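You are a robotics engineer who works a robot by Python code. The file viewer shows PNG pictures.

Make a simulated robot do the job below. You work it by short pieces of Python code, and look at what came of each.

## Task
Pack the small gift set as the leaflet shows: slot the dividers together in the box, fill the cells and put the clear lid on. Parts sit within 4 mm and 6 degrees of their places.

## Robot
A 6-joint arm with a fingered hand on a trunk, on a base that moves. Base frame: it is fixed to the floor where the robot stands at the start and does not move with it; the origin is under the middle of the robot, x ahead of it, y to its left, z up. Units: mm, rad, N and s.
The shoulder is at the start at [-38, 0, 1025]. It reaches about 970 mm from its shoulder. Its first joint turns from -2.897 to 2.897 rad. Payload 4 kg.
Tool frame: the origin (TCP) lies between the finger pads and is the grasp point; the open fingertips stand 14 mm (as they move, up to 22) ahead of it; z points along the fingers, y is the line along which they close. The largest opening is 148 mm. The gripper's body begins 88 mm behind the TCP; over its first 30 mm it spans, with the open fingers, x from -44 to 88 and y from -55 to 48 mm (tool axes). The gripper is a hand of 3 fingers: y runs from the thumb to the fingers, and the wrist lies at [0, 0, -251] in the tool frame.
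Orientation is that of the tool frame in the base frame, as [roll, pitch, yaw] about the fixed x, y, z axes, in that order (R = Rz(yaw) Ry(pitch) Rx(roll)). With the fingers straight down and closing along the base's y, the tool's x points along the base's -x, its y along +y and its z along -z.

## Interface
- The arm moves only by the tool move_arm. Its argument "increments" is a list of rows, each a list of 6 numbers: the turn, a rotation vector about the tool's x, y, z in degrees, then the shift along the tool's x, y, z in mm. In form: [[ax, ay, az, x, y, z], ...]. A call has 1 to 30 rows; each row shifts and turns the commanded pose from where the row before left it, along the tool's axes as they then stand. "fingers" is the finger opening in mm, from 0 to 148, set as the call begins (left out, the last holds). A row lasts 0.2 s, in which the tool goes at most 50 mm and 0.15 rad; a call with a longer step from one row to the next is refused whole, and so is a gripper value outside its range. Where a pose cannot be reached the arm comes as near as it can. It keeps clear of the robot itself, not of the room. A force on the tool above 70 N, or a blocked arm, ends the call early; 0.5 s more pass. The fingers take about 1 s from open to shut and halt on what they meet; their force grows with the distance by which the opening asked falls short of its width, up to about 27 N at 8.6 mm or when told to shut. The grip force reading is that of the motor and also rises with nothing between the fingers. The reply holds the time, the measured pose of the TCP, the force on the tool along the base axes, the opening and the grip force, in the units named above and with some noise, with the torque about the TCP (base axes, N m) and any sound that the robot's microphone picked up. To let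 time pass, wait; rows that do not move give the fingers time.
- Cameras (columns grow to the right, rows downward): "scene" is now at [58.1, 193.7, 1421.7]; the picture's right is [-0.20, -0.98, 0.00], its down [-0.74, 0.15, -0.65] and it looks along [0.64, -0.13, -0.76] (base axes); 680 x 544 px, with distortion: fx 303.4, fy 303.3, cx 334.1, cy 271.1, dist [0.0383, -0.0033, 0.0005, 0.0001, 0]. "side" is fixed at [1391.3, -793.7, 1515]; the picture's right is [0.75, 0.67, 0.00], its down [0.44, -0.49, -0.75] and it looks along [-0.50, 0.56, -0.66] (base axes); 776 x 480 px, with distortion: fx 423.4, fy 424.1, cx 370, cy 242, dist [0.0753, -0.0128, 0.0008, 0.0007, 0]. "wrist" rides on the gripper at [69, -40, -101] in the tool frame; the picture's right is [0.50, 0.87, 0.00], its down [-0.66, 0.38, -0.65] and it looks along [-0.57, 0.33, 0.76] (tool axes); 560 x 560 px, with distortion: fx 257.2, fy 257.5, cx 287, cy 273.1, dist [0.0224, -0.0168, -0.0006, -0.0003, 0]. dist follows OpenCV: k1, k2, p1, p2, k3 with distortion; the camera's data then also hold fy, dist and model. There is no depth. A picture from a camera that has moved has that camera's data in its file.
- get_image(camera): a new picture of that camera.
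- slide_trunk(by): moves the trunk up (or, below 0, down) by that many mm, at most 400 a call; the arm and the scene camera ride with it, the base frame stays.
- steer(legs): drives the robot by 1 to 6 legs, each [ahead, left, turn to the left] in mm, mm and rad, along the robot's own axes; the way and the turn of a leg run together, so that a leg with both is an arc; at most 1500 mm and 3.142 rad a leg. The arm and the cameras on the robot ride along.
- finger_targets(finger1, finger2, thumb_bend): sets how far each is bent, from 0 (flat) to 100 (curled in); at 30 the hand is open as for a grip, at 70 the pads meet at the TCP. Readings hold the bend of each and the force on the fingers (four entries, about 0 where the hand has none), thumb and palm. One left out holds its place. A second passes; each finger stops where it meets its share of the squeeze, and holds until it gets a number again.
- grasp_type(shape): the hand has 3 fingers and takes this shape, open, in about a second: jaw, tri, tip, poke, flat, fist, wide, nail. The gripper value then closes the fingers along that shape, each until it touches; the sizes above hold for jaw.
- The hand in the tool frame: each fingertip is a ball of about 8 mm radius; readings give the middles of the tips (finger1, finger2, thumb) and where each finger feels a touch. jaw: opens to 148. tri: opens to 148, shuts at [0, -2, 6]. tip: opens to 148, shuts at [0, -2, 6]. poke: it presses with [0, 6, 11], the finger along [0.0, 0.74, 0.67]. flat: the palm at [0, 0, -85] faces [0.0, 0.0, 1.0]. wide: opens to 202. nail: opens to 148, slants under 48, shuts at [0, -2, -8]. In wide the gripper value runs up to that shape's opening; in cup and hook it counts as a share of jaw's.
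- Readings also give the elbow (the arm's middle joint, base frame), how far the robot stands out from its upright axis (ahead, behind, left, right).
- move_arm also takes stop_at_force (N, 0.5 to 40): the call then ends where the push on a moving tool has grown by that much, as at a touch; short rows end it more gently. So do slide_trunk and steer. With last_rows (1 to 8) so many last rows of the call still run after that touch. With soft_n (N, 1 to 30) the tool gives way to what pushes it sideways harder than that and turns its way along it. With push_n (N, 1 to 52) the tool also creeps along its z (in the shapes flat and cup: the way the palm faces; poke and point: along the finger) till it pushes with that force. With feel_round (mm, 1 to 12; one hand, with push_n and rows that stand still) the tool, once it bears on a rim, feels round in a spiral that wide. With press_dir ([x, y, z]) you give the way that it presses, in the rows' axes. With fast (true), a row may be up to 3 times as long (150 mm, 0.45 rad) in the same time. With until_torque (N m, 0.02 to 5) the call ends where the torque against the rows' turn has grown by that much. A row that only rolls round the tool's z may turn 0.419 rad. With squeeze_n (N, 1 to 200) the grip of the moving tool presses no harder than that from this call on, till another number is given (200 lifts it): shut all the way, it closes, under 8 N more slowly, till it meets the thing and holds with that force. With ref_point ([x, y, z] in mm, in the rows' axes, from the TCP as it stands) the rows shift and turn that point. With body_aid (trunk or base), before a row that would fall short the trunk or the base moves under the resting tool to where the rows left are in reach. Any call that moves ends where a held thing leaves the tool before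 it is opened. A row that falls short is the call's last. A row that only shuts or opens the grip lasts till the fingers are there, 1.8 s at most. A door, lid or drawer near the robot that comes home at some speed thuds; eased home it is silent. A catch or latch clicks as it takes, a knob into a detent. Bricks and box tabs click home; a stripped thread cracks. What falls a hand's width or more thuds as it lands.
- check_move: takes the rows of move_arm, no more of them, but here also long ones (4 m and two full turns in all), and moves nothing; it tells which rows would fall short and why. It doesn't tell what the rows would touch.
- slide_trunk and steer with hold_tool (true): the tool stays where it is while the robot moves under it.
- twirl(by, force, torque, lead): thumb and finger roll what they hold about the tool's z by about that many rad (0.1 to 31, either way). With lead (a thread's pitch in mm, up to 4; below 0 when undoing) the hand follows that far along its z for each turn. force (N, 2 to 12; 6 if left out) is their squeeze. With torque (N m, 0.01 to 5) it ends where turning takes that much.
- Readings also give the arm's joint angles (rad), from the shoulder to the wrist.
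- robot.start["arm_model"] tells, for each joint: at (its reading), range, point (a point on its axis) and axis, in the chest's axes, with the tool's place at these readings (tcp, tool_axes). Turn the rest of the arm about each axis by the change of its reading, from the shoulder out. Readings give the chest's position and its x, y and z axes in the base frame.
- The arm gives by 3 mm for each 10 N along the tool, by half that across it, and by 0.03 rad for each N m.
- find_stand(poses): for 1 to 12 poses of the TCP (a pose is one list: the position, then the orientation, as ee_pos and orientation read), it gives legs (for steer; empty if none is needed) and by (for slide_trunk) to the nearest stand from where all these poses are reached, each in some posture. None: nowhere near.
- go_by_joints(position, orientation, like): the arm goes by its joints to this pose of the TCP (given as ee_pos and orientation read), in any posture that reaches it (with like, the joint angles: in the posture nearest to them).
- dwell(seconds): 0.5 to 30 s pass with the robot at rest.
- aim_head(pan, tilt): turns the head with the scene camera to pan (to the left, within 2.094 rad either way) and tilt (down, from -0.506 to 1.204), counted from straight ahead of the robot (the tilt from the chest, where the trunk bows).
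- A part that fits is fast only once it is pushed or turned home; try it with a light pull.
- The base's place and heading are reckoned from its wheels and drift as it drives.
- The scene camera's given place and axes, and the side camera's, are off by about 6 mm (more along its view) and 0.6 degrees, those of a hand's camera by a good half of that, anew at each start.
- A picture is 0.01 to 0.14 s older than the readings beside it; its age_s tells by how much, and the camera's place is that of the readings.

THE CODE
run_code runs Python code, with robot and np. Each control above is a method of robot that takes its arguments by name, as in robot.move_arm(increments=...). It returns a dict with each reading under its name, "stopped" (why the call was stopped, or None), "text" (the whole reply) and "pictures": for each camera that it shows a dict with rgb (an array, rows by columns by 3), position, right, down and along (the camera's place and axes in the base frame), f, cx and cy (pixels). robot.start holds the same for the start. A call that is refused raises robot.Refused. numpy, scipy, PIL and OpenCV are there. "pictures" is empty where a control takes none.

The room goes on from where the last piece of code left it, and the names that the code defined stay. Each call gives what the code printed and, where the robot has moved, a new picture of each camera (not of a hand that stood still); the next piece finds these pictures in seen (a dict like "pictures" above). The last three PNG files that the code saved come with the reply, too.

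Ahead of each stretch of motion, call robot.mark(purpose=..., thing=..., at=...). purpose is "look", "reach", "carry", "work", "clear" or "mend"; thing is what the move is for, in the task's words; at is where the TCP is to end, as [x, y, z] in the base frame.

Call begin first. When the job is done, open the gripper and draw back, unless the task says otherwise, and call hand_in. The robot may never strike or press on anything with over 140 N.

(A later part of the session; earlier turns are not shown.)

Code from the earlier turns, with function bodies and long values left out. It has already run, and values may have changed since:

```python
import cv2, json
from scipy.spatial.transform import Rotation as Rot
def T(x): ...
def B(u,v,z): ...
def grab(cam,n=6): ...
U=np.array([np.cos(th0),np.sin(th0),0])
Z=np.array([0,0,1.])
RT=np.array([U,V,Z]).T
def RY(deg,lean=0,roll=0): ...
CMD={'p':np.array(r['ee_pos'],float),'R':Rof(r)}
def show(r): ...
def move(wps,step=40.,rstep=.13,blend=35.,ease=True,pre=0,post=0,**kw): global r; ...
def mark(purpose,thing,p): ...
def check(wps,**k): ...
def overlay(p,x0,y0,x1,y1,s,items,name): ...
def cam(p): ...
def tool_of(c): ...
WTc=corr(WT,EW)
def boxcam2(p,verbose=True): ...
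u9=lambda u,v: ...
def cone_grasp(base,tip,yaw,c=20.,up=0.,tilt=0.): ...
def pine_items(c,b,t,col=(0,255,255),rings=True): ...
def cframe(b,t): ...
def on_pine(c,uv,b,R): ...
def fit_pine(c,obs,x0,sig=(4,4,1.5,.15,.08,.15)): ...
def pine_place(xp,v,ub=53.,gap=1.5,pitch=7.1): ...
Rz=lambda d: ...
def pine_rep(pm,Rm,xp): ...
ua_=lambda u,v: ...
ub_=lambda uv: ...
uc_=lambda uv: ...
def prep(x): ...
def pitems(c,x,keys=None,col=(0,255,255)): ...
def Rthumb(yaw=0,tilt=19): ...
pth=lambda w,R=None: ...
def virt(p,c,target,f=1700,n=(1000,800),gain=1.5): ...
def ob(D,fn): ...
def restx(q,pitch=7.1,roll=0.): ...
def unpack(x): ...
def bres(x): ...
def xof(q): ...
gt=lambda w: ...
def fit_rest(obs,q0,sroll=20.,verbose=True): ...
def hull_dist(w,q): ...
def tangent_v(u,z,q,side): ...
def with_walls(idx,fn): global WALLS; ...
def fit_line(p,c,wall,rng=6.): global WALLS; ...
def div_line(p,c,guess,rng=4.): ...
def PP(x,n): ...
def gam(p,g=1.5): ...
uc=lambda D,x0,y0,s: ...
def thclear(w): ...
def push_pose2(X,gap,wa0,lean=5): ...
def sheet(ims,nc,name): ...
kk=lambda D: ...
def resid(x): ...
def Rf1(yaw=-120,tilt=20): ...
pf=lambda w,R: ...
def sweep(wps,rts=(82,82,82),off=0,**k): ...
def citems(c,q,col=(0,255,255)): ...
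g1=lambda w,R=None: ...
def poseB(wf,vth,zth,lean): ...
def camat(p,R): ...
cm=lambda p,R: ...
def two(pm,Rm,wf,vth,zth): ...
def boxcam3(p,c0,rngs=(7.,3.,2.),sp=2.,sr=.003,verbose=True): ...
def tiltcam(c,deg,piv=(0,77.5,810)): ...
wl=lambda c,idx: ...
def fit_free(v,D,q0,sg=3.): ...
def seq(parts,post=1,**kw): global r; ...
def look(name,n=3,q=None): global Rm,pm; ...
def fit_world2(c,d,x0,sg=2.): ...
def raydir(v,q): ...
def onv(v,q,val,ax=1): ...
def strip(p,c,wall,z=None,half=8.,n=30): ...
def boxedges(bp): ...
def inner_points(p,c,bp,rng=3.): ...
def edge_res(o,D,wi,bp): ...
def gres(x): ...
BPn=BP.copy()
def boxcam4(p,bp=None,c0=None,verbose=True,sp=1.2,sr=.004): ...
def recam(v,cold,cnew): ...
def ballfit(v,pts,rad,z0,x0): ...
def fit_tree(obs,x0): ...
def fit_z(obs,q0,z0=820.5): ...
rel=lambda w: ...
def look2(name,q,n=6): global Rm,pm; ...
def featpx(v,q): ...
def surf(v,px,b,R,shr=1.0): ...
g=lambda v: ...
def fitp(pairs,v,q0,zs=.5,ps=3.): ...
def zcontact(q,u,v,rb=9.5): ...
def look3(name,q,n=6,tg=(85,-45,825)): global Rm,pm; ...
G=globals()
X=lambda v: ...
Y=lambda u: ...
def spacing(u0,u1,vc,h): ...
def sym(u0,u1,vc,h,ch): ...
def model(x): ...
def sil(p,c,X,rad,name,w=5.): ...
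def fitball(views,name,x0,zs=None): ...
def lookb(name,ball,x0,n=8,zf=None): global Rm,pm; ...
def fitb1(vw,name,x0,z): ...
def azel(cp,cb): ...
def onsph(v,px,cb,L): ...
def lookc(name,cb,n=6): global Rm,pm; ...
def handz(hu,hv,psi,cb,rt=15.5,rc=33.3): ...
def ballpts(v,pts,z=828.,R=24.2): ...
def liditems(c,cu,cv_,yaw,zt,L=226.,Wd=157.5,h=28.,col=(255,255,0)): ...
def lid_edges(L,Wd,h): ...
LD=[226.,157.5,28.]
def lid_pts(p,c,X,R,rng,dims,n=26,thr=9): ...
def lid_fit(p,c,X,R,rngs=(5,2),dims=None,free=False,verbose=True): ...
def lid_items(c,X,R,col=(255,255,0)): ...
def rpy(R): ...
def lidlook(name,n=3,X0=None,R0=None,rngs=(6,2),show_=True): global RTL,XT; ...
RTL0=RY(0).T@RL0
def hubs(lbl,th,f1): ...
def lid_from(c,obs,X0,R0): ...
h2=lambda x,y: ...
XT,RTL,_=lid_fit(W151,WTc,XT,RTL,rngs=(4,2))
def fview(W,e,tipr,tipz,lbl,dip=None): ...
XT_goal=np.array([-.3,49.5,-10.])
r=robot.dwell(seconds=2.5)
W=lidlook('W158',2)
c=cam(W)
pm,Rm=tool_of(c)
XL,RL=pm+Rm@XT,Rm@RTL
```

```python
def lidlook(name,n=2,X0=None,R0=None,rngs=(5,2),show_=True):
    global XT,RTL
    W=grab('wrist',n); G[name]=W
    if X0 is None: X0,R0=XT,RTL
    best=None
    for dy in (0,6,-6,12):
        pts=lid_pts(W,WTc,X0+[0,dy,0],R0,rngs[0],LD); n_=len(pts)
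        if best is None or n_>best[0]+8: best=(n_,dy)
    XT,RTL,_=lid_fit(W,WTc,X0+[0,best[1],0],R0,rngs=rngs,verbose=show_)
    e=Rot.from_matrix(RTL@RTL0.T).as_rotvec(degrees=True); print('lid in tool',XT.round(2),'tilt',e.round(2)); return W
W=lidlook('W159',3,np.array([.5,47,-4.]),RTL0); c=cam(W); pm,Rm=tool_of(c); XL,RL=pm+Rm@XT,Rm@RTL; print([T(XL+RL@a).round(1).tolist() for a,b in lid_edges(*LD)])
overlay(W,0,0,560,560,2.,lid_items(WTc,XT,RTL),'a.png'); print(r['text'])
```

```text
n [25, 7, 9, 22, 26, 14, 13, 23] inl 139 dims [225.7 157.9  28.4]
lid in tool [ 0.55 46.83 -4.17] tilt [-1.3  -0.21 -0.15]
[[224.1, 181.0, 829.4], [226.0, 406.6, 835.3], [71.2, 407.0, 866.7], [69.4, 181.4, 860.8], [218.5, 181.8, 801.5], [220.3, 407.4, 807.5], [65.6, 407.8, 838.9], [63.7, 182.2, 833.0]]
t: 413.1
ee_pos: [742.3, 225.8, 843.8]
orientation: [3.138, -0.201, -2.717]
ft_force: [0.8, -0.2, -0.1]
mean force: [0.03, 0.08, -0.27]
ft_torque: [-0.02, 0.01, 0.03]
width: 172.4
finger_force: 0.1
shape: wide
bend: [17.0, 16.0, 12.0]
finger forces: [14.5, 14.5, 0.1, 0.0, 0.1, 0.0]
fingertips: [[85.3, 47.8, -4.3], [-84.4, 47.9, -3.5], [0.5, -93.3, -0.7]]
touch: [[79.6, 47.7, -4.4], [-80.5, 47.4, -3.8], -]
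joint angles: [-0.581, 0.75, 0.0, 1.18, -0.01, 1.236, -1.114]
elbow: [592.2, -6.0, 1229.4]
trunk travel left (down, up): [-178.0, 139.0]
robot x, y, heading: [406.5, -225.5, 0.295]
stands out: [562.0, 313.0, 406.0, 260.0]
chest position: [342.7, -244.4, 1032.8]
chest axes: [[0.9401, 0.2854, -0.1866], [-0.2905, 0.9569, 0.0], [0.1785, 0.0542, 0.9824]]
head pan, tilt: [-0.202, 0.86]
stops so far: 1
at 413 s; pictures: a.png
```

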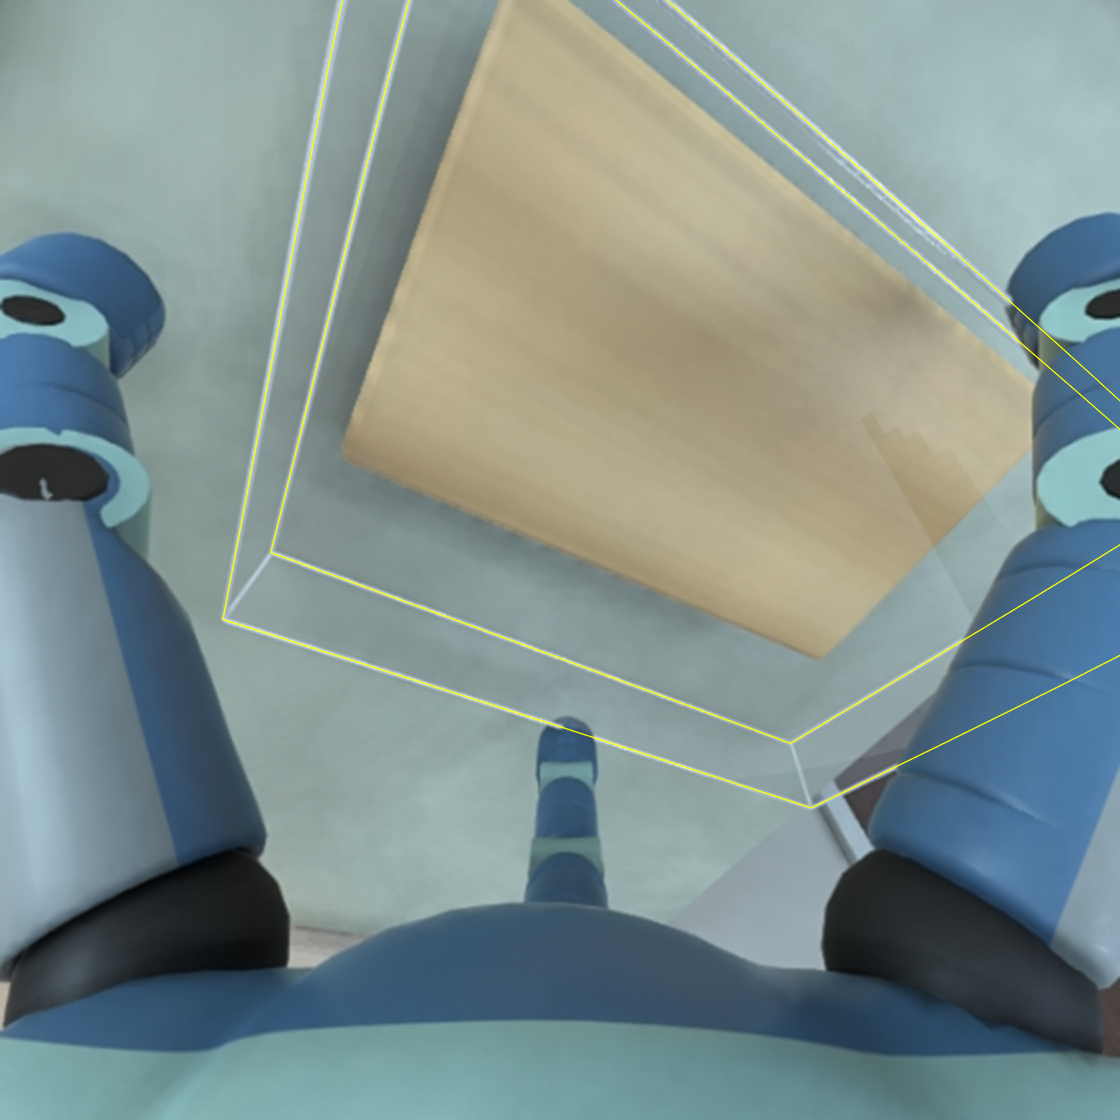

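```python
Rflat=RY(-.3); Xflat=B(128,287,843.0); d0=CMD['p']-pm
pf_=Xflat-Rflat@XT+d0; Rc_=(CMD['R']@Rm.T)@Rflat
mark('mend','clear lid',pf_)
move([((CMD['p']+pf_)/2+Z*1.5,Rot.from_matrix([CMD['R'],Rc_]).mean().as_matrix()),(pf_,Rc_)],step=6,rstep=.04,blend=10,post=1,squeeze_n=4)
W=lidlook('W160',2); c=cam(W); pm,Rm=tool_of(c); XL,RL=pm+Rm@XT,Rm@RTL; print(T(XL),rpy(RL))
```

```text
t 415.2 tcp [128.8  240.24 840.2 ] err [-0.58  0.02  0.2 ] rot err [0.36, -0.21, -0.2] F [ 0.31 -0.03  1.9 ] M [0.1, 0.07, -0.02] w 171.9 grip 0.0 [24.5, 24.4, 0.0, 0.0, 0.1, 0.0] tips [[84.4, 46.7, -2.6], [-85.0, 47.7, -2.6], [0.5, -93.3, -0.7]] j [-0.627, 0.585, 0.0, 1.511, -0.14, 0.894, -0.993] stopped None
   > touch: [[80.1, 47.0, -2.7], [-79.0, 47.1, -3.3], -]
   > joints allow a turn about the tool's z of: [4.014, -1.92]
n [25, 8, 8, 22, 26, 15, 13, 23] inl 139 dims [225.7 157.9  28.4]
lid in tool [ 0.28 46.22 -2.8 ] tilt [-0.07 -0.19 -0.05]
[128.86 287.44 843.13] [-0.11 -0.09 89.59]
at 415 s; pictures: scene, wrist, side
```

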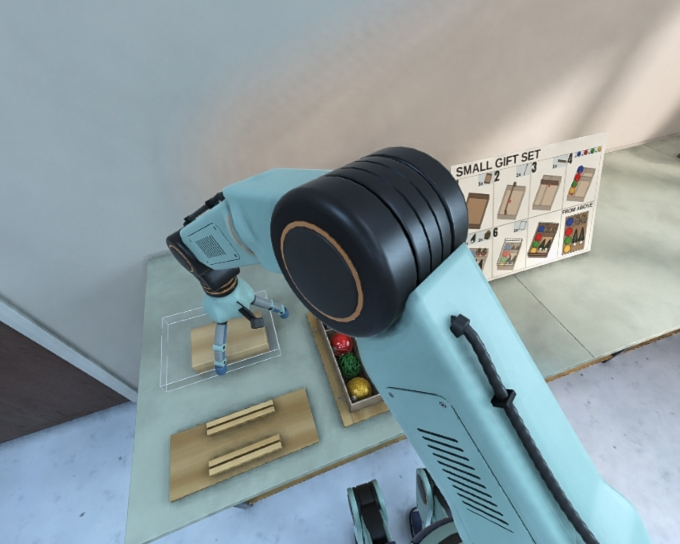

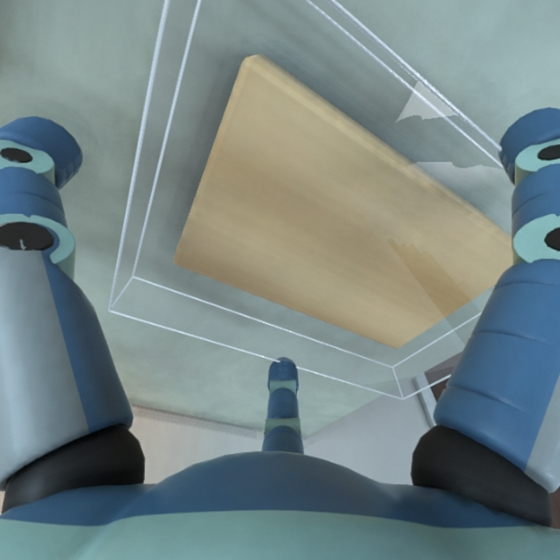

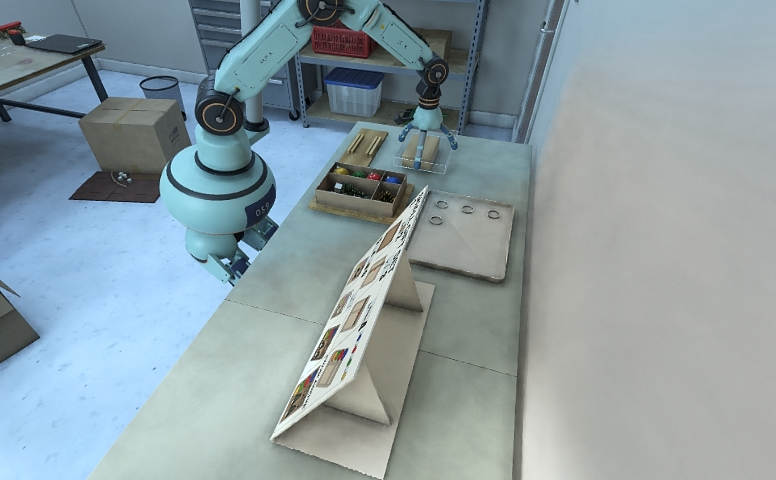

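```python
mark('carry','clear lid',B(-43,1,853))
move([(CMD['p']+Z*11,CMD['R'])],step=3.5,post=1)
W=lidlook('W161',2,show_=False)
r=robot.dwell(seconds=1.5); show(r); W=lidlook('W162',2,show_=False)
r=robot.dwell(seconds=1.5); show(r); W=lidlook('W163',2,show_=False)
c=cam(W); pm,Rm=tool_of(c); XL,RL=pm+Rm@XT,Rm@RTL; print(T(XL),rpy(RL))
```

```text
t 416.6 tcp [129.09 238.46 851.6 ] err [-0.3  -1.76  0.6 ] rot err [0.12, -0.21, -0.14] F [-0.45  0.21 -0.5 ] M [-0.06, 0.05, 0.02] w 170.9 grip 0.2 [28.0, 28.0, 0.0, 0.0, 0.0, 0.0] tips [[84.6, 47.3, -1.8], [-83.9, 47.4, -2.8], [0.5, -93.3, -0.7]] j [-0.627, 0.571, 0.0, 1.506, -0.141, 0.916, -0.993] stopped None
   > touch: [[80.4, 46.9, -1.5], [-80.2, 47.6, -2.1], -]
   > joints allow a turn about the tool's z of: [4.014, -1.92]
lid in tool [ 0.34 46.2  -1.39] tilt [-0.84 -0.39 -0.05]
t 418.1 tcp [128.95 238.41 851.9 ] err [-0.43 -1.81  0.9 ] rot err [0.3, -0.21, 0.15] F [-0.86  0.28  1.1 ] M [0.06, 0.06, 0.1] w 155.5 grip 0.1 [1.3, 0.0, 0.0, 0.0, 0.1, 0.0] tips [[67.1, 46.7, 4.0], [-79.9, 47.2, -0.1], [-0.1, -91.5, -1.3]] j [-0.625, 0.571, 0.0, 1.506, -0.134, 0.916, -1.004] stopped None
   > mean force: [-5.5, -2.97, 5.42]
   > touch: [[60.2, 46.0, 4.4], -, -]
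lid in tool [-15.44  46.69   5.9 ] tilt [-0.41  3.88 -0.26]
t 420.0 tcp [129.35 238.55 851.6 ] err [-0.03 -1.66  0.6 ] rot err [0.12, -0.27, -0.25] F [0.66 0.47 0.6 ] M [-0.02, 0.04, -0.01] w 169.0 grip 0.0 [0.1, 0.0, 0.0, 0.0, 0.0, 0.0] tips [[80.2, 47.1, -0.7], [-80.9, 47.2, -1.3], [-0.1, -93.3, -0.8]] j [-0.627, 0.571, 0.0, 1.504, -0.14, 0.916, -0.995] stopped None
   > mean force: [-0.24, -0.01, 0.09]
lid in tool [-15.17  46.68   5.64] tilt [-0.48  3.87 -0.45]
[143.94 287.6  843.98] [ 3.94 -0.37 89.86]
at 420 s; pictures: scene, wrist, side
```

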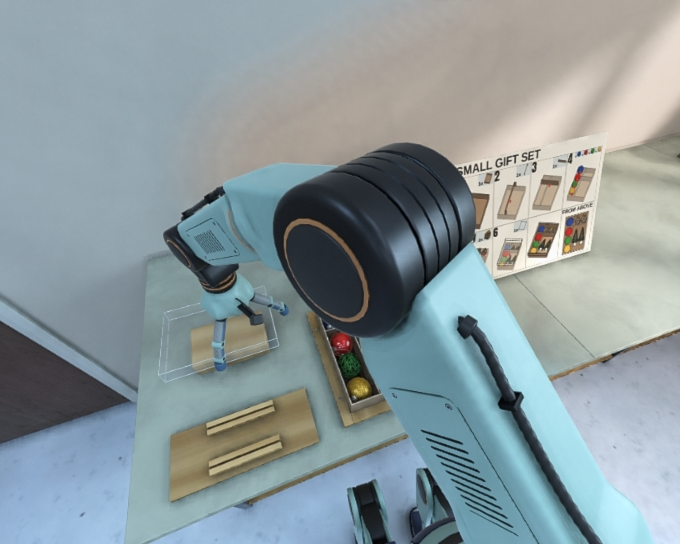

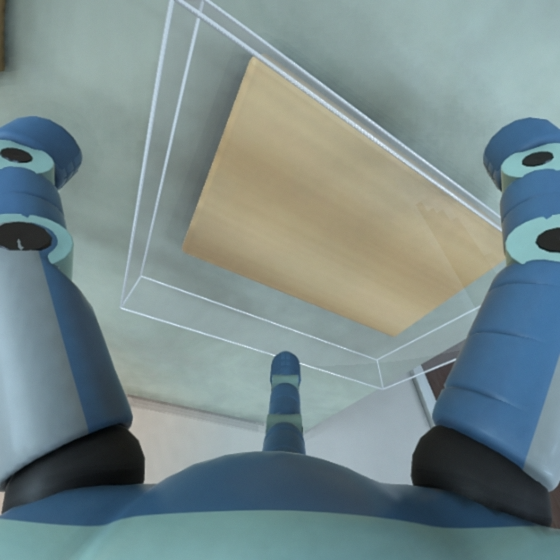

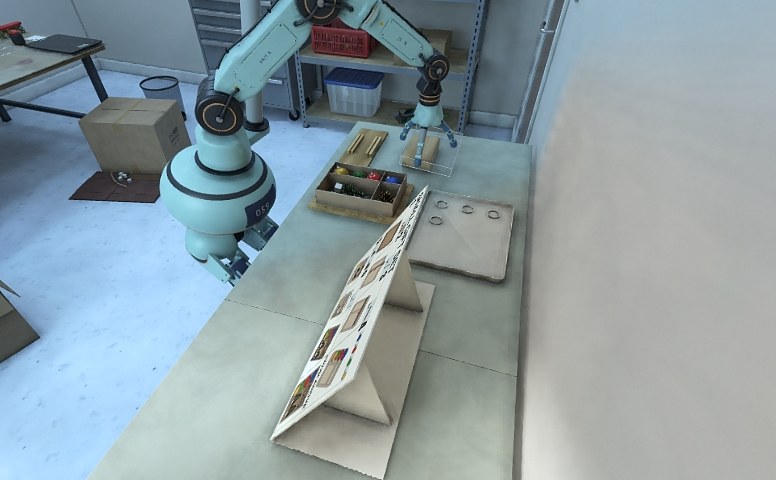

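```python
import inspect, time
print(XT, np.round(RTL,3), np.round(RTL0,3), T(XL) if abs(XL[0])>0 else XL, LD)
print({k:(v if not isinstance(v,(dict,str)) else '...') for k,v in r.items()})
```

```text
[-15.17  46.68   5.64] [[ 0.01  1.   -0.07]
 [ 1.   -0.01 -0.01]
 [-0.01 -0.07 -1.  ]] [[-0.  1.  0.]
 [ 1.  0.  0.]
 [ 0.  0. -1.]] [143.94 287.6  843.98] [225.7, 157.9, 28.4]
{'stopped': None, 'text': '...', 't': 420.0, 'ee_pos': [729.3, 211.4, 851.6], 'orientation': [-3.141, 0.002, -2.72], 'ft_force': [0.4, 0.7, 0.6], 'mean force': [-0.24, -0.01, 0.09], 'ft_torque': [-0.04, 0.03, -0.01], 'width': 169.0, 'finger_force': 0.0, 'shape': '...', 'bend': [21.0, 20.0, 14.0], 'finger forces': [0.1, 0.0, 0.0, 0.0, 0.0, 0.0], 'fingertips': [[80.2, 47.1, -0.7], [-80.9, 47.2, -1.3], [-0.1, -93.3, -0.8]], 'joint angles': [-0.627, 0.571, 0.0, 1.504, -0.14, 0.916, -0.995], 'elbow': [562.8, -36.3, 1280.5], 'trunk travel left (down, up)': [-178.0, 139.0], 'robot x, y, heading': [406.5, -225.5, 0.295], 'stands out': [521.0, 313.0, 395.0, 260.0], 'chest position': [342.7, -244.4, 1032.8], 'chest axes': [[0.9401, 0.2854, -0.1866], [-0.2905, 0.9569, 0.0], [0.1785, 0.0542, 0.9824]], 'head pan, tilt': [-0.202, 0.86], 'stops so far': 1, 'pictures': '...'}
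at 420 s; pictures: none, as the robot has not moved
```

```python
from PIL import Image
for c in ['scene','side','wrist']:
    p=robot.get_image(camera=c)['pictures'][c]
    im=Image.fromarray(p['rgb']); im=im.resize((im.width*2,im.height*2),Image.LANCZOS); im.save(f'/tmp/n_{c}.png')
```

```text
at 420 s; pictures: n_scene.png, n_side.png, n_wrist.png
```

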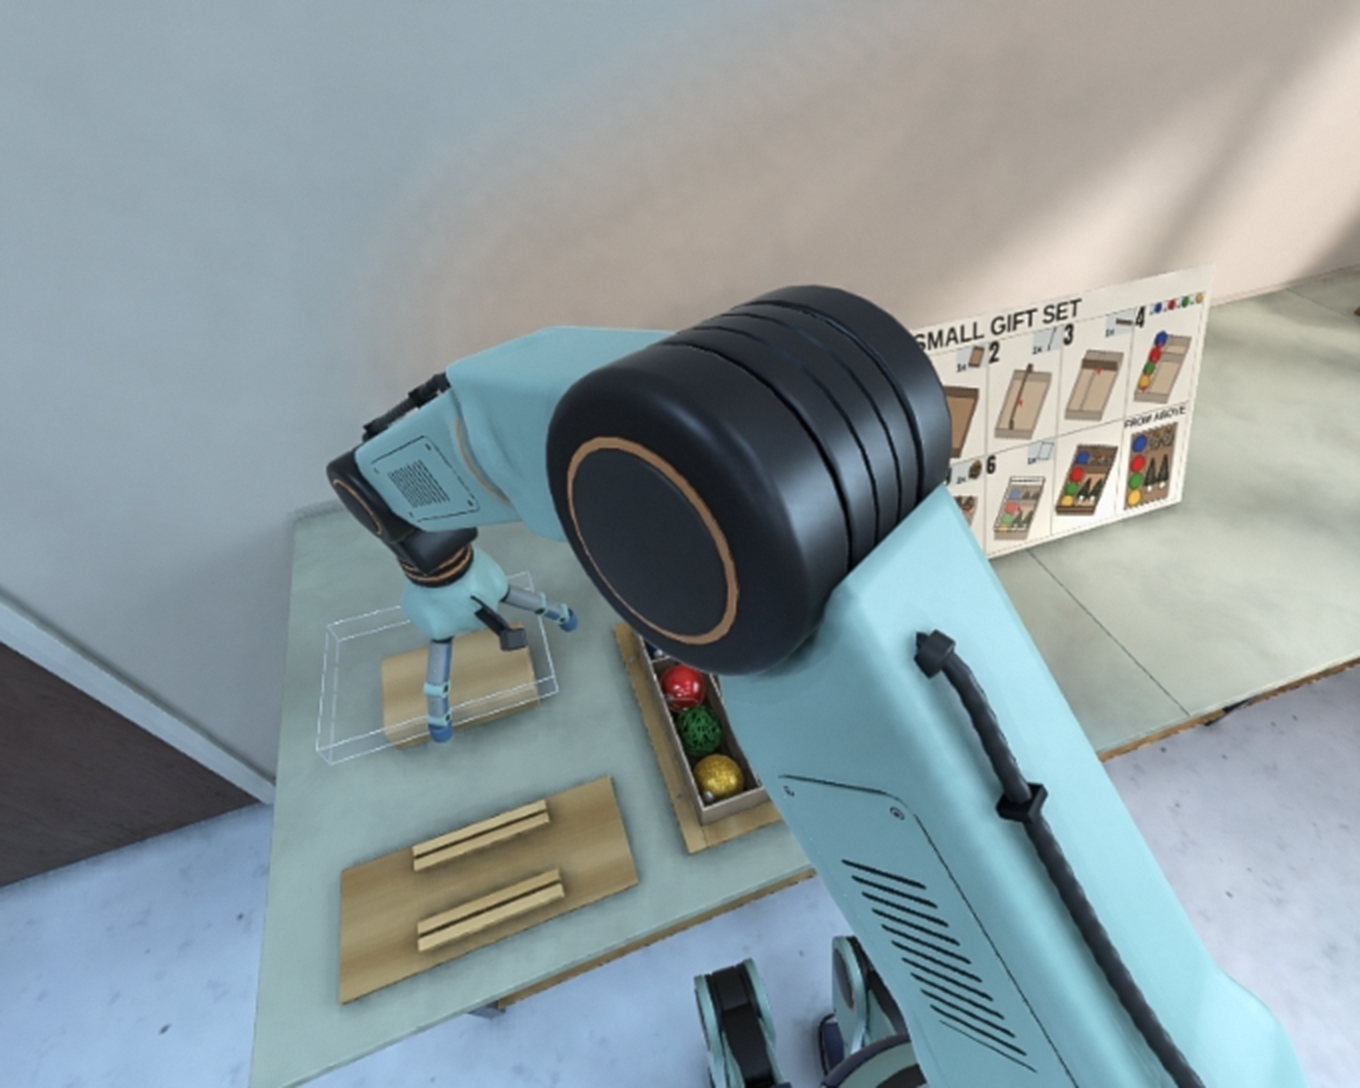

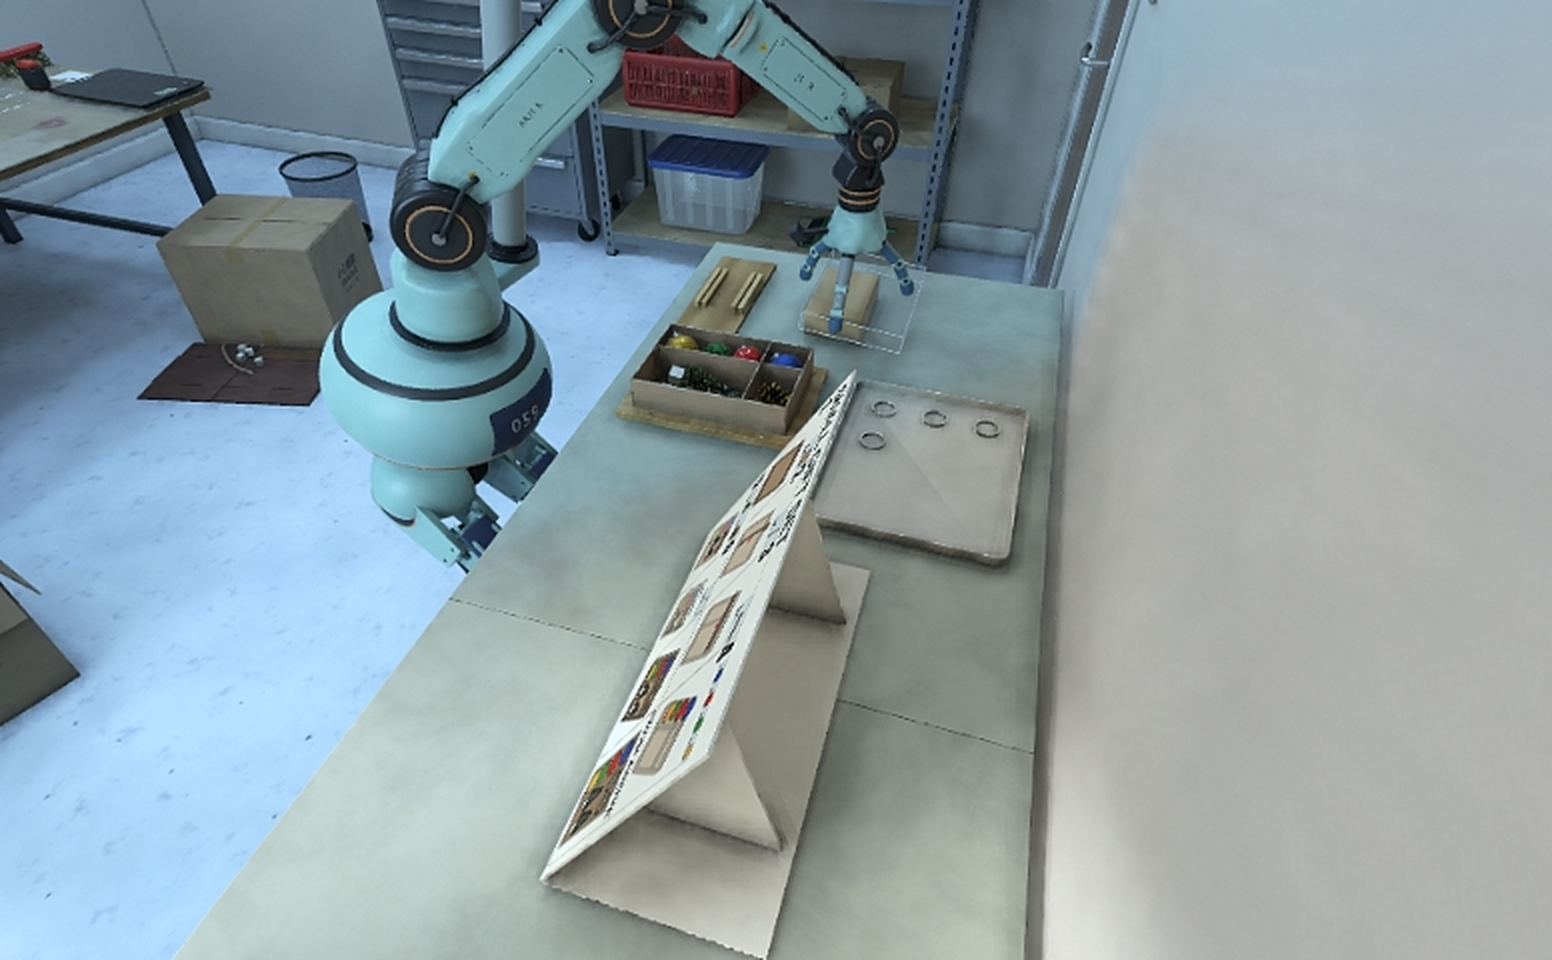

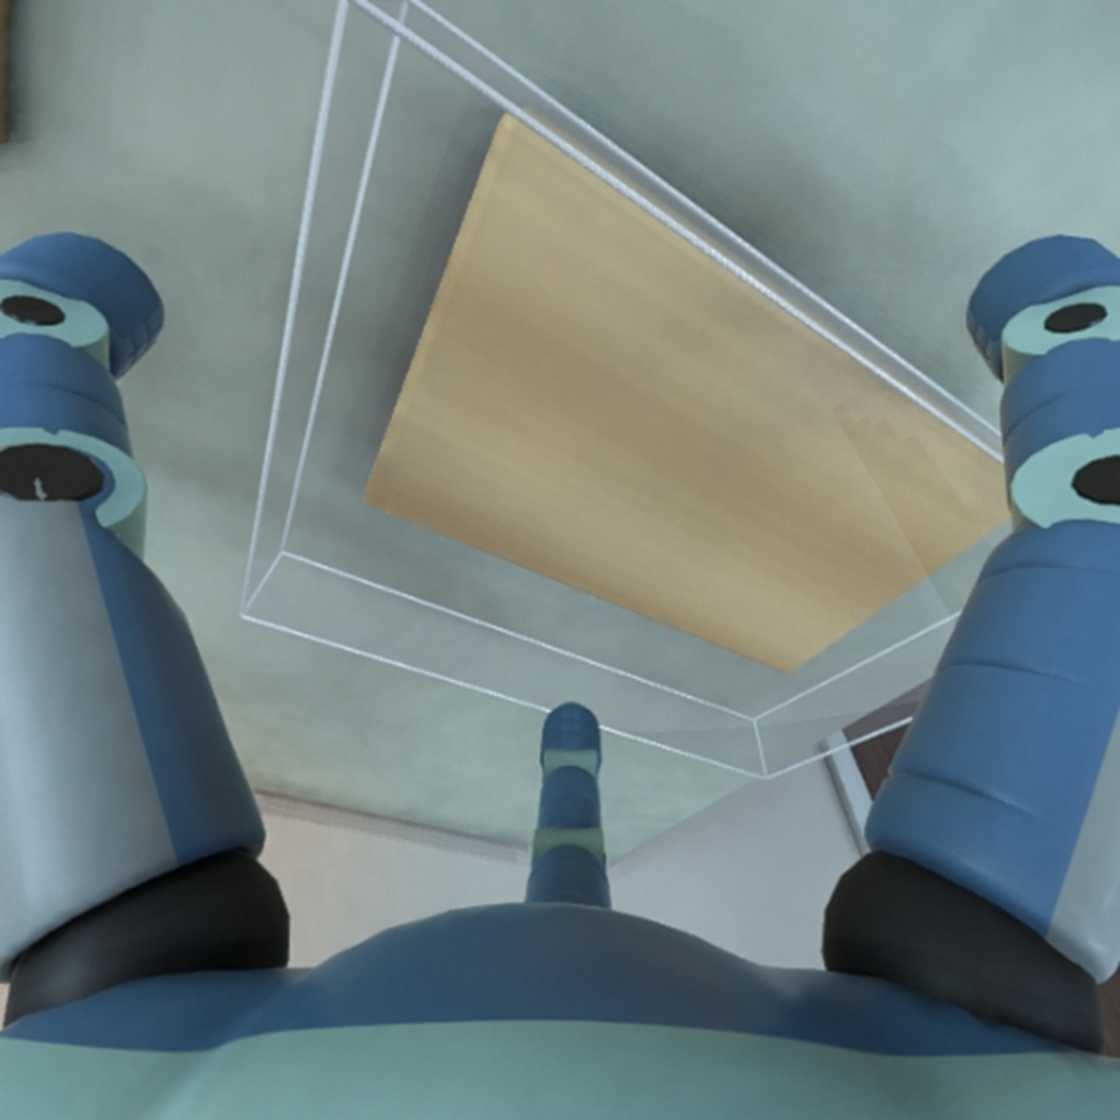

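```python
names=[k for k in list(globals().keys()) if not k.startswith('_')]
print(names[-60:])
print(list(G.keys())[-25:])
print(list(r['pictures'].keys()))
t0=time.time(); W=robot.get_image(camera='wrist'); t1=time.time(); print('img',t1-t0, {k:v for k,v in W.items() if k in('t','bend')})
p=W['pictures']['wrist']
t0=time.time(); X_,R_,_=lid_fit(p,WTc,XT,RTL); print('fit',time.time()-t0,X_.round(2),Rot.from_matrix(R_@RTL0.T).as_rotvec(degrees=True).round(2))
print(BPn)
print(robot.start['text'][:3000])
```

```text
['W139', 'c139', 'W140', 'c140', 'R0_', 'W141', 'S141', 'c141', 'LT', 'liditems', 'time', 'lid_edges', 'lid_pts', 'lid_fit', 'lid_items', 'RL0', 'XL', 'RL', 'dm', 'lidlook', 'RTL0', 'W142', 'XT', 'RTL', 'W143', 'W144', 'W145', 'W146', 'hubs', 'W147', 'W148', 'W149', 'W150', 'W151', 'c151', 'lid_from', 'h2', 'S151', 'D151', 'fview', 'et', 'Rg2', 'XT_goal', 'W152', 'c152', 'pr', 'W153', 'W154', 'W155', 'W156', 'W157', 'W158', 'W159', 'Rflat', 'Xflat', 'pf_', 'W160', 'W161', 'W162', 'W163']
['lid_from', 'h2', 'S151', 'D151', 'fview', 'et', 'Rg2', 'XT_goal', 'W152', 'c152', 'pr', 'W153', 'W154', 'W155', 'W156', 'W157', 'W158', 'W159', 'Rflat', 'Xflat', 'pf_', 'W160', 'W161', 'W162', 'W163']
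[]
img 1.1028311252593994 {}
n [24, 9, 15, 25, 26, 14, 0, 26] inl 122 dims [225.7 157.9  28.4]
fit 0.16820478439331055 [-15.17  46.68   5.64] [-0.48  3.87 -0.45]
[  3.52   1.09  -0.   215.74 147.71 854.86]
t: 0.0
ee_pos: [358.8, -221.7, 1118.2]
orientation: [-3.141, -0.001, 3.142]
ft_force: [1.2, 0.4, -0.3]
ft_torque: [0.02, -0.02, 0.02]
width: 147.9
finger_force: 0.1
shape: jaw
bend: [30.0, 30.0, 30.0]
finger forces: [0.0, 0.0, 0.1, 0.0, 0.1, 0.0]
fingertips: [[70.7, 41.3, 5.5], [-70.7, 41.6, 5.9], [0.0, -81.9, 5.8]]
joint angles: [0.597, 0.03, 0.0, 1.538, 0.106, 1.419, -2.176]
elbow: [72.6, -28.0, 1385.1]
trunk travel left (down, up): [-175.0, 142.0]
robot x, y, heading: [0.3, 1.4, -0.001]
stands out: [442.0, 313.0, 348.0, 313.0]
chest position: [-68.2, -1.0, 1030.3]
chest axes: [[0.9823, 0.0, -0.1875], [0.0, 1.0, 0.0], [0.1875, 0.0, 0.9823]]
head pan, tilt: [-0.202, 0.86]
at 420 s; pictures: none, as the robot has not moved
```

```python
ks=['W143','W144','W145','W146','W147','W148','W149','W150','W152','W153','W154','W155','W156','W157','W158','W159','W160','W161','W162','W163']
tiles=[]
for k in ks:
    im=cv2.resize(G[k]['rgb'],(336,336),interpolation=cv2.INTER_AREA).copy(); cv2.putText(im,k,(5,20),0,.6,(255,255,0),2); tiles.append(im)
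Image.fromarray(np.vstack([np.hstack(tiles[i*5:i*5+5]) for i in range(4)])).save('/tmp/hist.png')
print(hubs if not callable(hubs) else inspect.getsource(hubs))
print(XT_goal)
```

```text
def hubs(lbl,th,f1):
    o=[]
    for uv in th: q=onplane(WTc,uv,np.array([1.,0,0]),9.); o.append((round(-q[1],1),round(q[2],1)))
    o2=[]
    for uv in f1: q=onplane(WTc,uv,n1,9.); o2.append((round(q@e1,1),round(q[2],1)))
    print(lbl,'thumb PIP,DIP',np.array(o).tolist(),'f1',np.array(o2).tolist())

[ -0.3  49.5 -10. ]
at 420 s; pictures: hist.png
```

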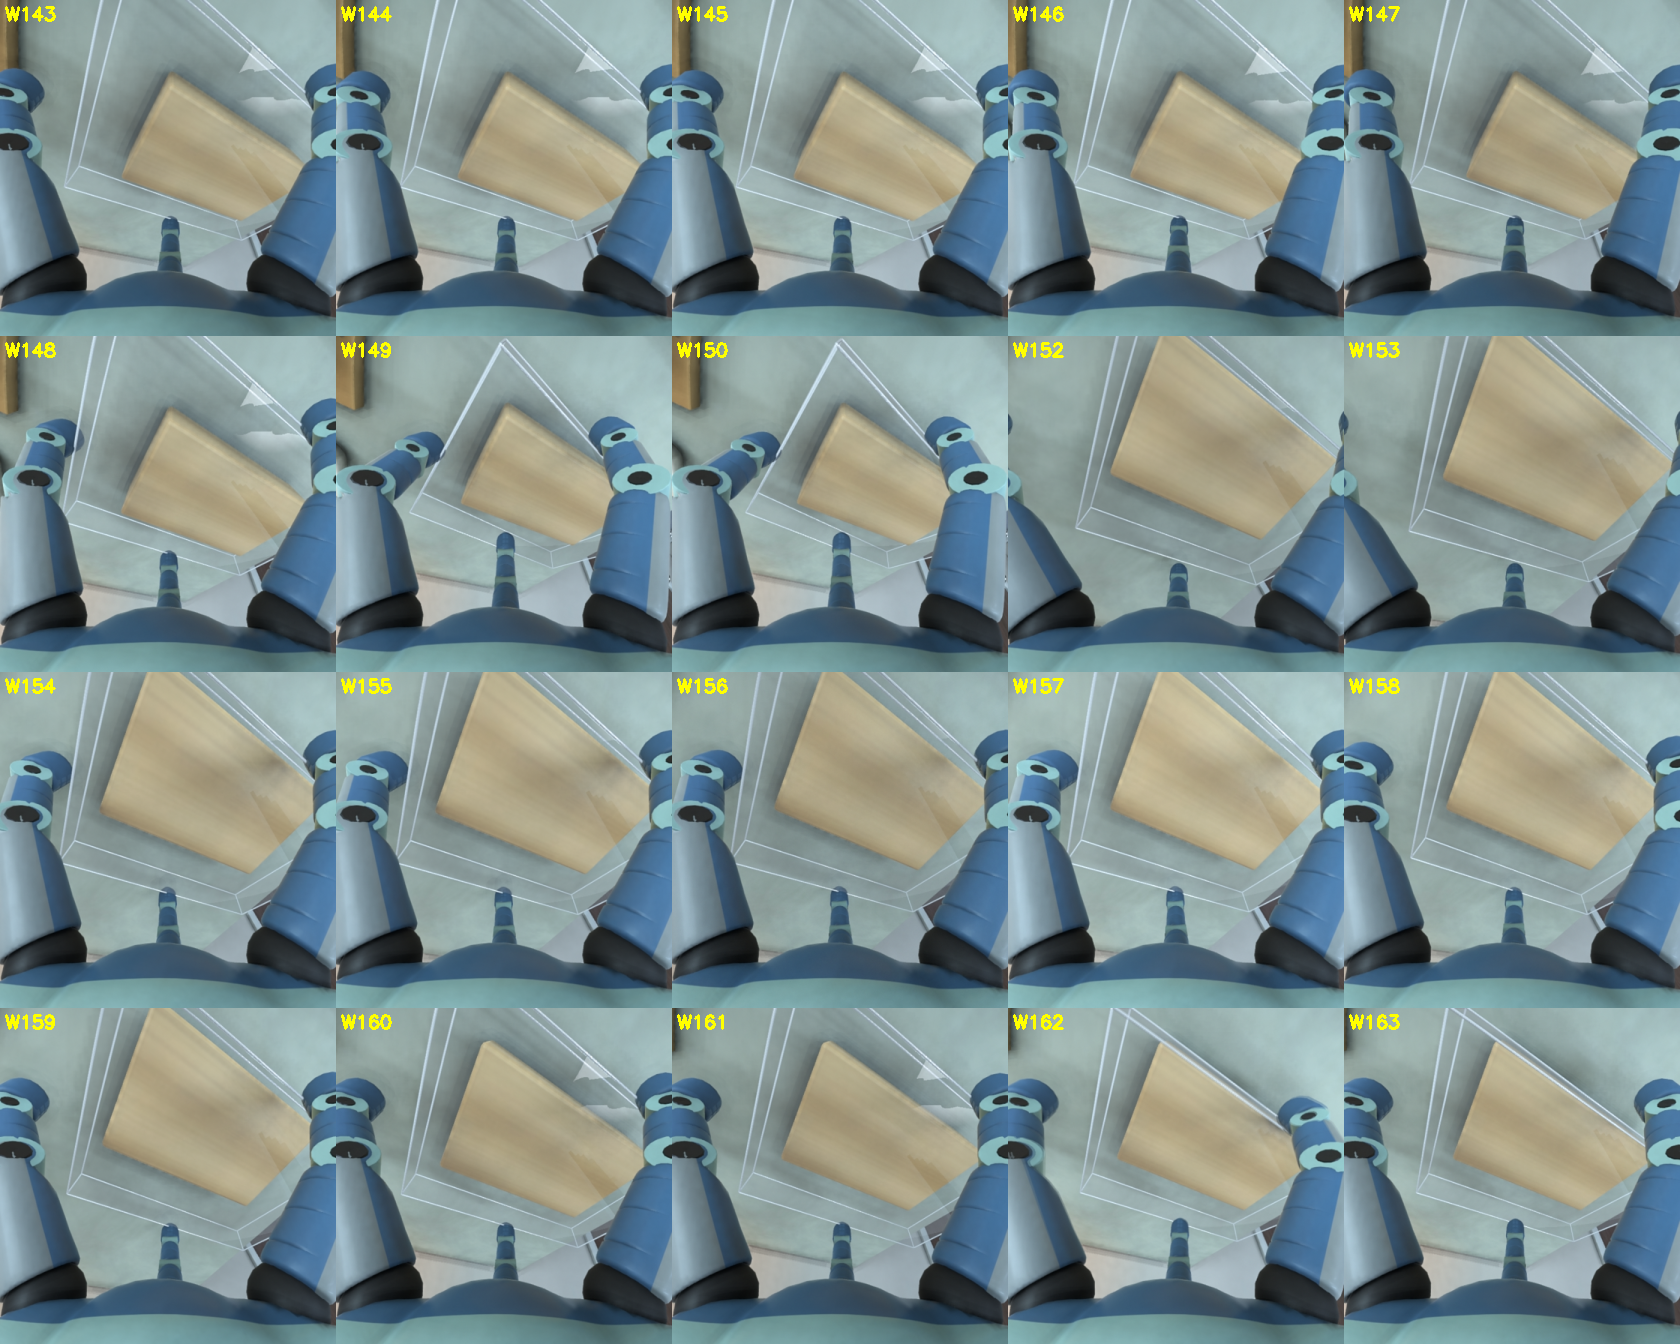

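```python
X_,R_=np.array([0,49.5,-10.]),RTL0
for k in ['W153','W154','W155','W156','W157','W158','W159','W160','W161','W162']:
    best=None
    for dy in (0,-5,5):
      for dz in (0,4):
        n_=len(lid_pts(G[k],WTc,X_+[0,dy,dz],R_,4,LD))
        if best is None or n_>best[0]+5: best=(n_,dy,dz)
    X_,R_,_=lid_fit(G[k],WTc,X_+[0,best[1],best[2]],R_,rngs=(6,4,2),verbose=False)
    print(k,X_.round(2),Rot.from_matrix(R_@RTL0.T).as_rotvec(degrees=True).round(2),T(tool_of(cam(G[k]))[0]).round(1), G[k].get('age_s'))
import linecache
keys=[k for k in linecache.cache if 'finger_targets' in ''.join(linecache.cache[k][2]) and not k.endswith('.py')]
print(keys[-5:])
```

```text
W153 [ -0.83  50.03 -10.71] [0.12 0.1  0.04] [146.8 245.8 835.3] 0.038
W154 [ 1.06 44.32 -7.97] [ 0.43 -0.35  0.11] [146.8 247.8 836.2] 0.047
W155 [ 1.06 44.32 -7.97] [ 0.43 -0.35  0.11] [146.8 247.8 836.2] 0.047
W156 [ 1.23 43.65 -6.61] [ 1.3  -0.2   0.22] [147.1 247.2 843.8] 0.022
W157 [ 1.23 43.65 -6.6 ] [ 1.3  -0.21  0.22] [147.1 247.2 843.8] 0.022
W158 [ 0.55 46.83 -4.17] [-1.3  -0.21 -0.15] [147.1 247.2 843.7] 0.034
W159 [ 0.55 46.83 -4.17] [-1.3  -0.21 -0.15] [147.1 247.2 843.7] 0.034
W160 [ 0.28 46.22 -2.8 ] [-0.07 -0.19 -0.05] [128.8 241.2 840.3] 0.044
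W161 [ 0.34 46.2  -1.39] [-0.84 -0.39 -0.05] [128.4 240.8 850.6] 0.051
W162 [-18.97  46.97   6.01] [-0.14  5.47  0.13] [129.8 240.  850. ] 0.052
['code289', 'code303', 'code304', 'code305', 'code325']
at 420 s; pictures: none, as the robot has not moved
```

```python
W=lidlook('W164',3); c=cam(W); pm,Rm=tool_of(c); XL,RL=pm+Rm@XT,Rm@RTL
print('cmd-meas',RT.T@(CMD['p']-pm), np.degrees(RT.T@Rot.from_matrix(CMD['R']@Rm.T).as_rotvec()))
CMD['p'],CMD['R']=pm.copy(),Rm.copy()
Rg3=RL@RTL0.T; XT_goal=np.array([0,51.,-16.5]); pg=XL-Rg3@XT_goal; p1=pg-Rg3[:,2]*9
print(T(pg),T(p1))
print(check([(p1,Rg3),(pg,Rg3),(pg+Z*55,RY(0)),(B(-45,1,885),RY(-90)),(B(-45,1,842),RY(-90))],step=30))
mark('reach','clear lid',pg)
move([(p1+Z*9,Rg3),(p1,Rg3)],step=8,rstep=.04,blend=6,pre=1,post=1,fingers=202)
W=lidlook('W165',3,XT_goal+[0,0,9],RTL0,rngs=(8,4,2))
overlay(W,0,0,560,560,2.,lid_items(WTc,XT,RTL),'a.png')
```

```text
n [24, 9, 15, 25, 26, 14, 0, 26] inl 122 dims [225.7 157.9  28.4]
lid in tool [-15.17  46.68   5.64] tilt [-0.48  3.87 -0.45]
cmd-meas [ 1.07 -0.88  1.26] [-0.04  0.08  0.3 ]
[142.69 236.72 827.18] [143.3  236.66 836.16]
every row is in reach
fingertips at the last pose, as now bent (base frame): [[681.0, 14.0, 842.0], [748.0, -132.0, 842.0], [587.0, -117.0, 841.0]]
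t 422.0 tcp [144.11 235.95 835.9 ] err [ 0.81 -0.7  -0.26] rot err [0.35, -0.27, 0.14] F [ 0.04  0.09 -0.8 ] M [-0.0, 0.01, 0.01] w 201.8 grip 0.1 [0.0, 0.0, 0.0, 0.0, 0.1, 0.0] tips [[95.8, 54.8, -11.6], [-96.0, 54.2, -12.3], [0.0, -108.9, -14.2]] j [-0.588, 0.649, 0.0, 1.393, -0.077, 0.998, -1.08] stopped None
   > joints allow a turn about the tool's z of: [4.014, -1.92]
n [26, 0, 0, 22, 26, 9, 17, 24] inl 113 dims [225.7 157.9  28.4]
lid in tool [-0.18 50.84 -7.77] tilt [0.29 0.14 0.08]
at 422 s; pictures: scene, wrist, side, a.png
```

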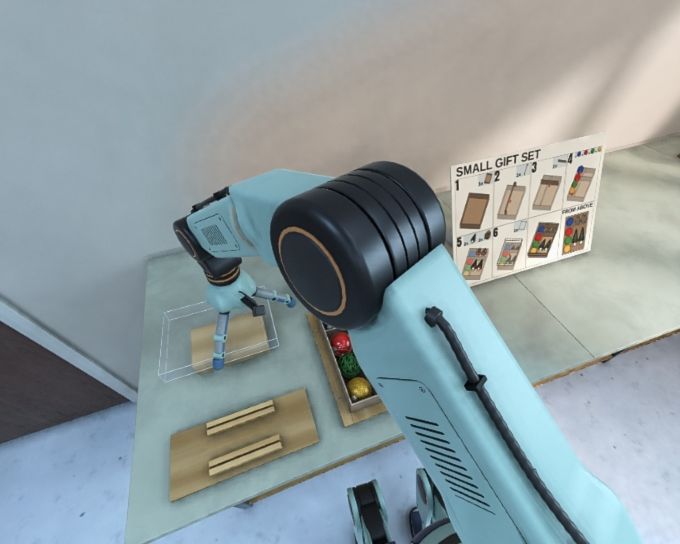

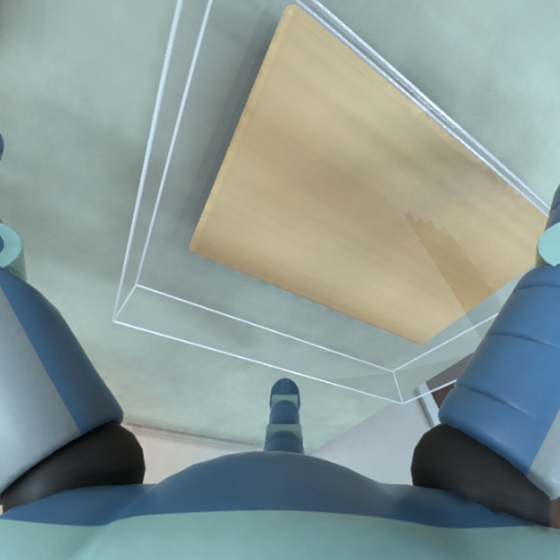

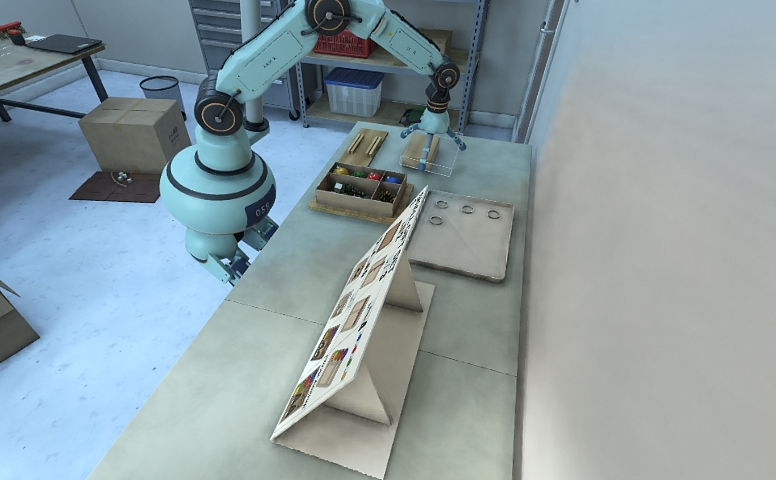

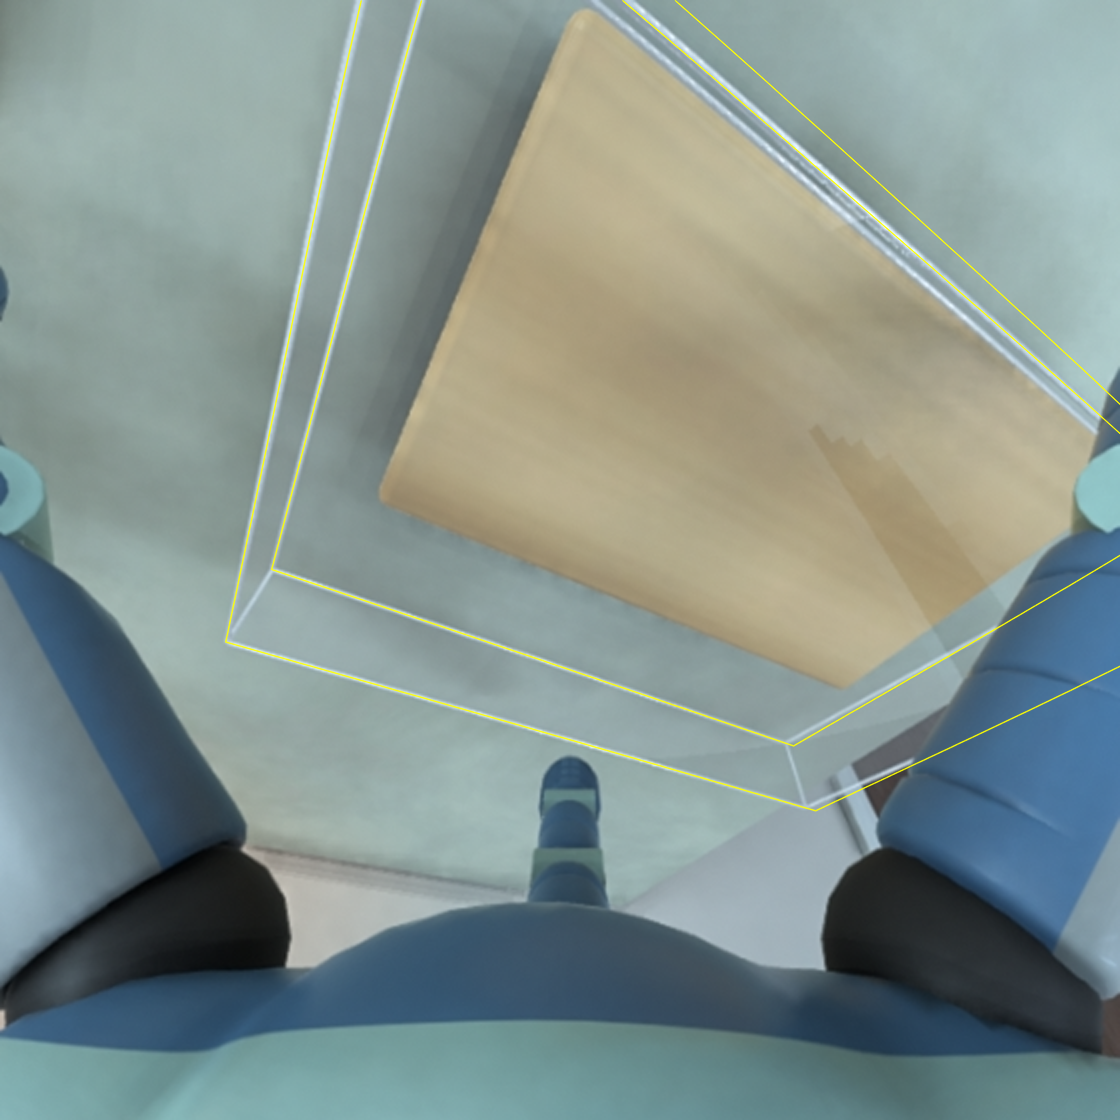

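```python
def lid_score(p,c,X,R):
    pts=lid_pts(p,c,X,R,1.,LD); return len(pts)
def lid_multi(p,X0,R0,dxs=(-8,-4,0,4),dzs=(-4,0,4),rys=(-4,-2,0,2)):
    res=[]
    for dx in dxs:
        for dz in dzs:
            for ry in rys:
                try:
                    X,R,_=lid_fit(p,WTc,X0+[dx,0,dz],Rot.from_rotvec([0,np.radians(ry),0]).as_matrix()@R0,rngs=(8,4,2),verbose=False)
                except Exception as e: continue
                res.append((lid_score(p,WTc,X,R),X,R))
    res.sort(key=lambda a:-a[0]); return res
for k,X0,R0 in [('W165',XT,RTL),('W164',np.array([-15.17,46.68,5.64]),Rot.from_rotvec(np.radians([-.48,3.87,-.45])).as_matrix()@RTL0)]:
    res=lid_multi(G[k],X0,R0); last=None
    for s,X,R in res:
        if last is None or np.linalg.norm(X-last)>.5: print(k,s,X.round(2),Rot.from_matrix(R@RTL0.T).as_rotvec(degrees=True).round(2)); last=X
        if s<res[0][0]-45: break
    s,X,R=res[0]; overlay(G[k],0,0,560,560,2.,lid_items(WTc,X,R),k+'.png')
    if k=='W165': XT,RTL=X,R
```

```text
W165 154 [-3.6  50.89 -7.41] [0.49 1.44 0.38]
W165 134 [-5.66 50.85 -7.32] [0.42 2.24 0.46]
W165 111 [-0.17 50.83 -7.76] [0.29 0.13 0.07]
W165 67 [ 3.74 50.62 -7.13] [0.22 1.46 0.35]
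W164 165 [-18.48  46.94   5.72] [-0.25  5.36 -0.13]
W164 123 [-15.17  46.68   5.64] [-0.47  3.87 -0.44]
W164 119 [-23.01  45.69   7.75] [-1.26  5.45 -0.13]
at 422 s; pictures: W165.png, W164.png
```

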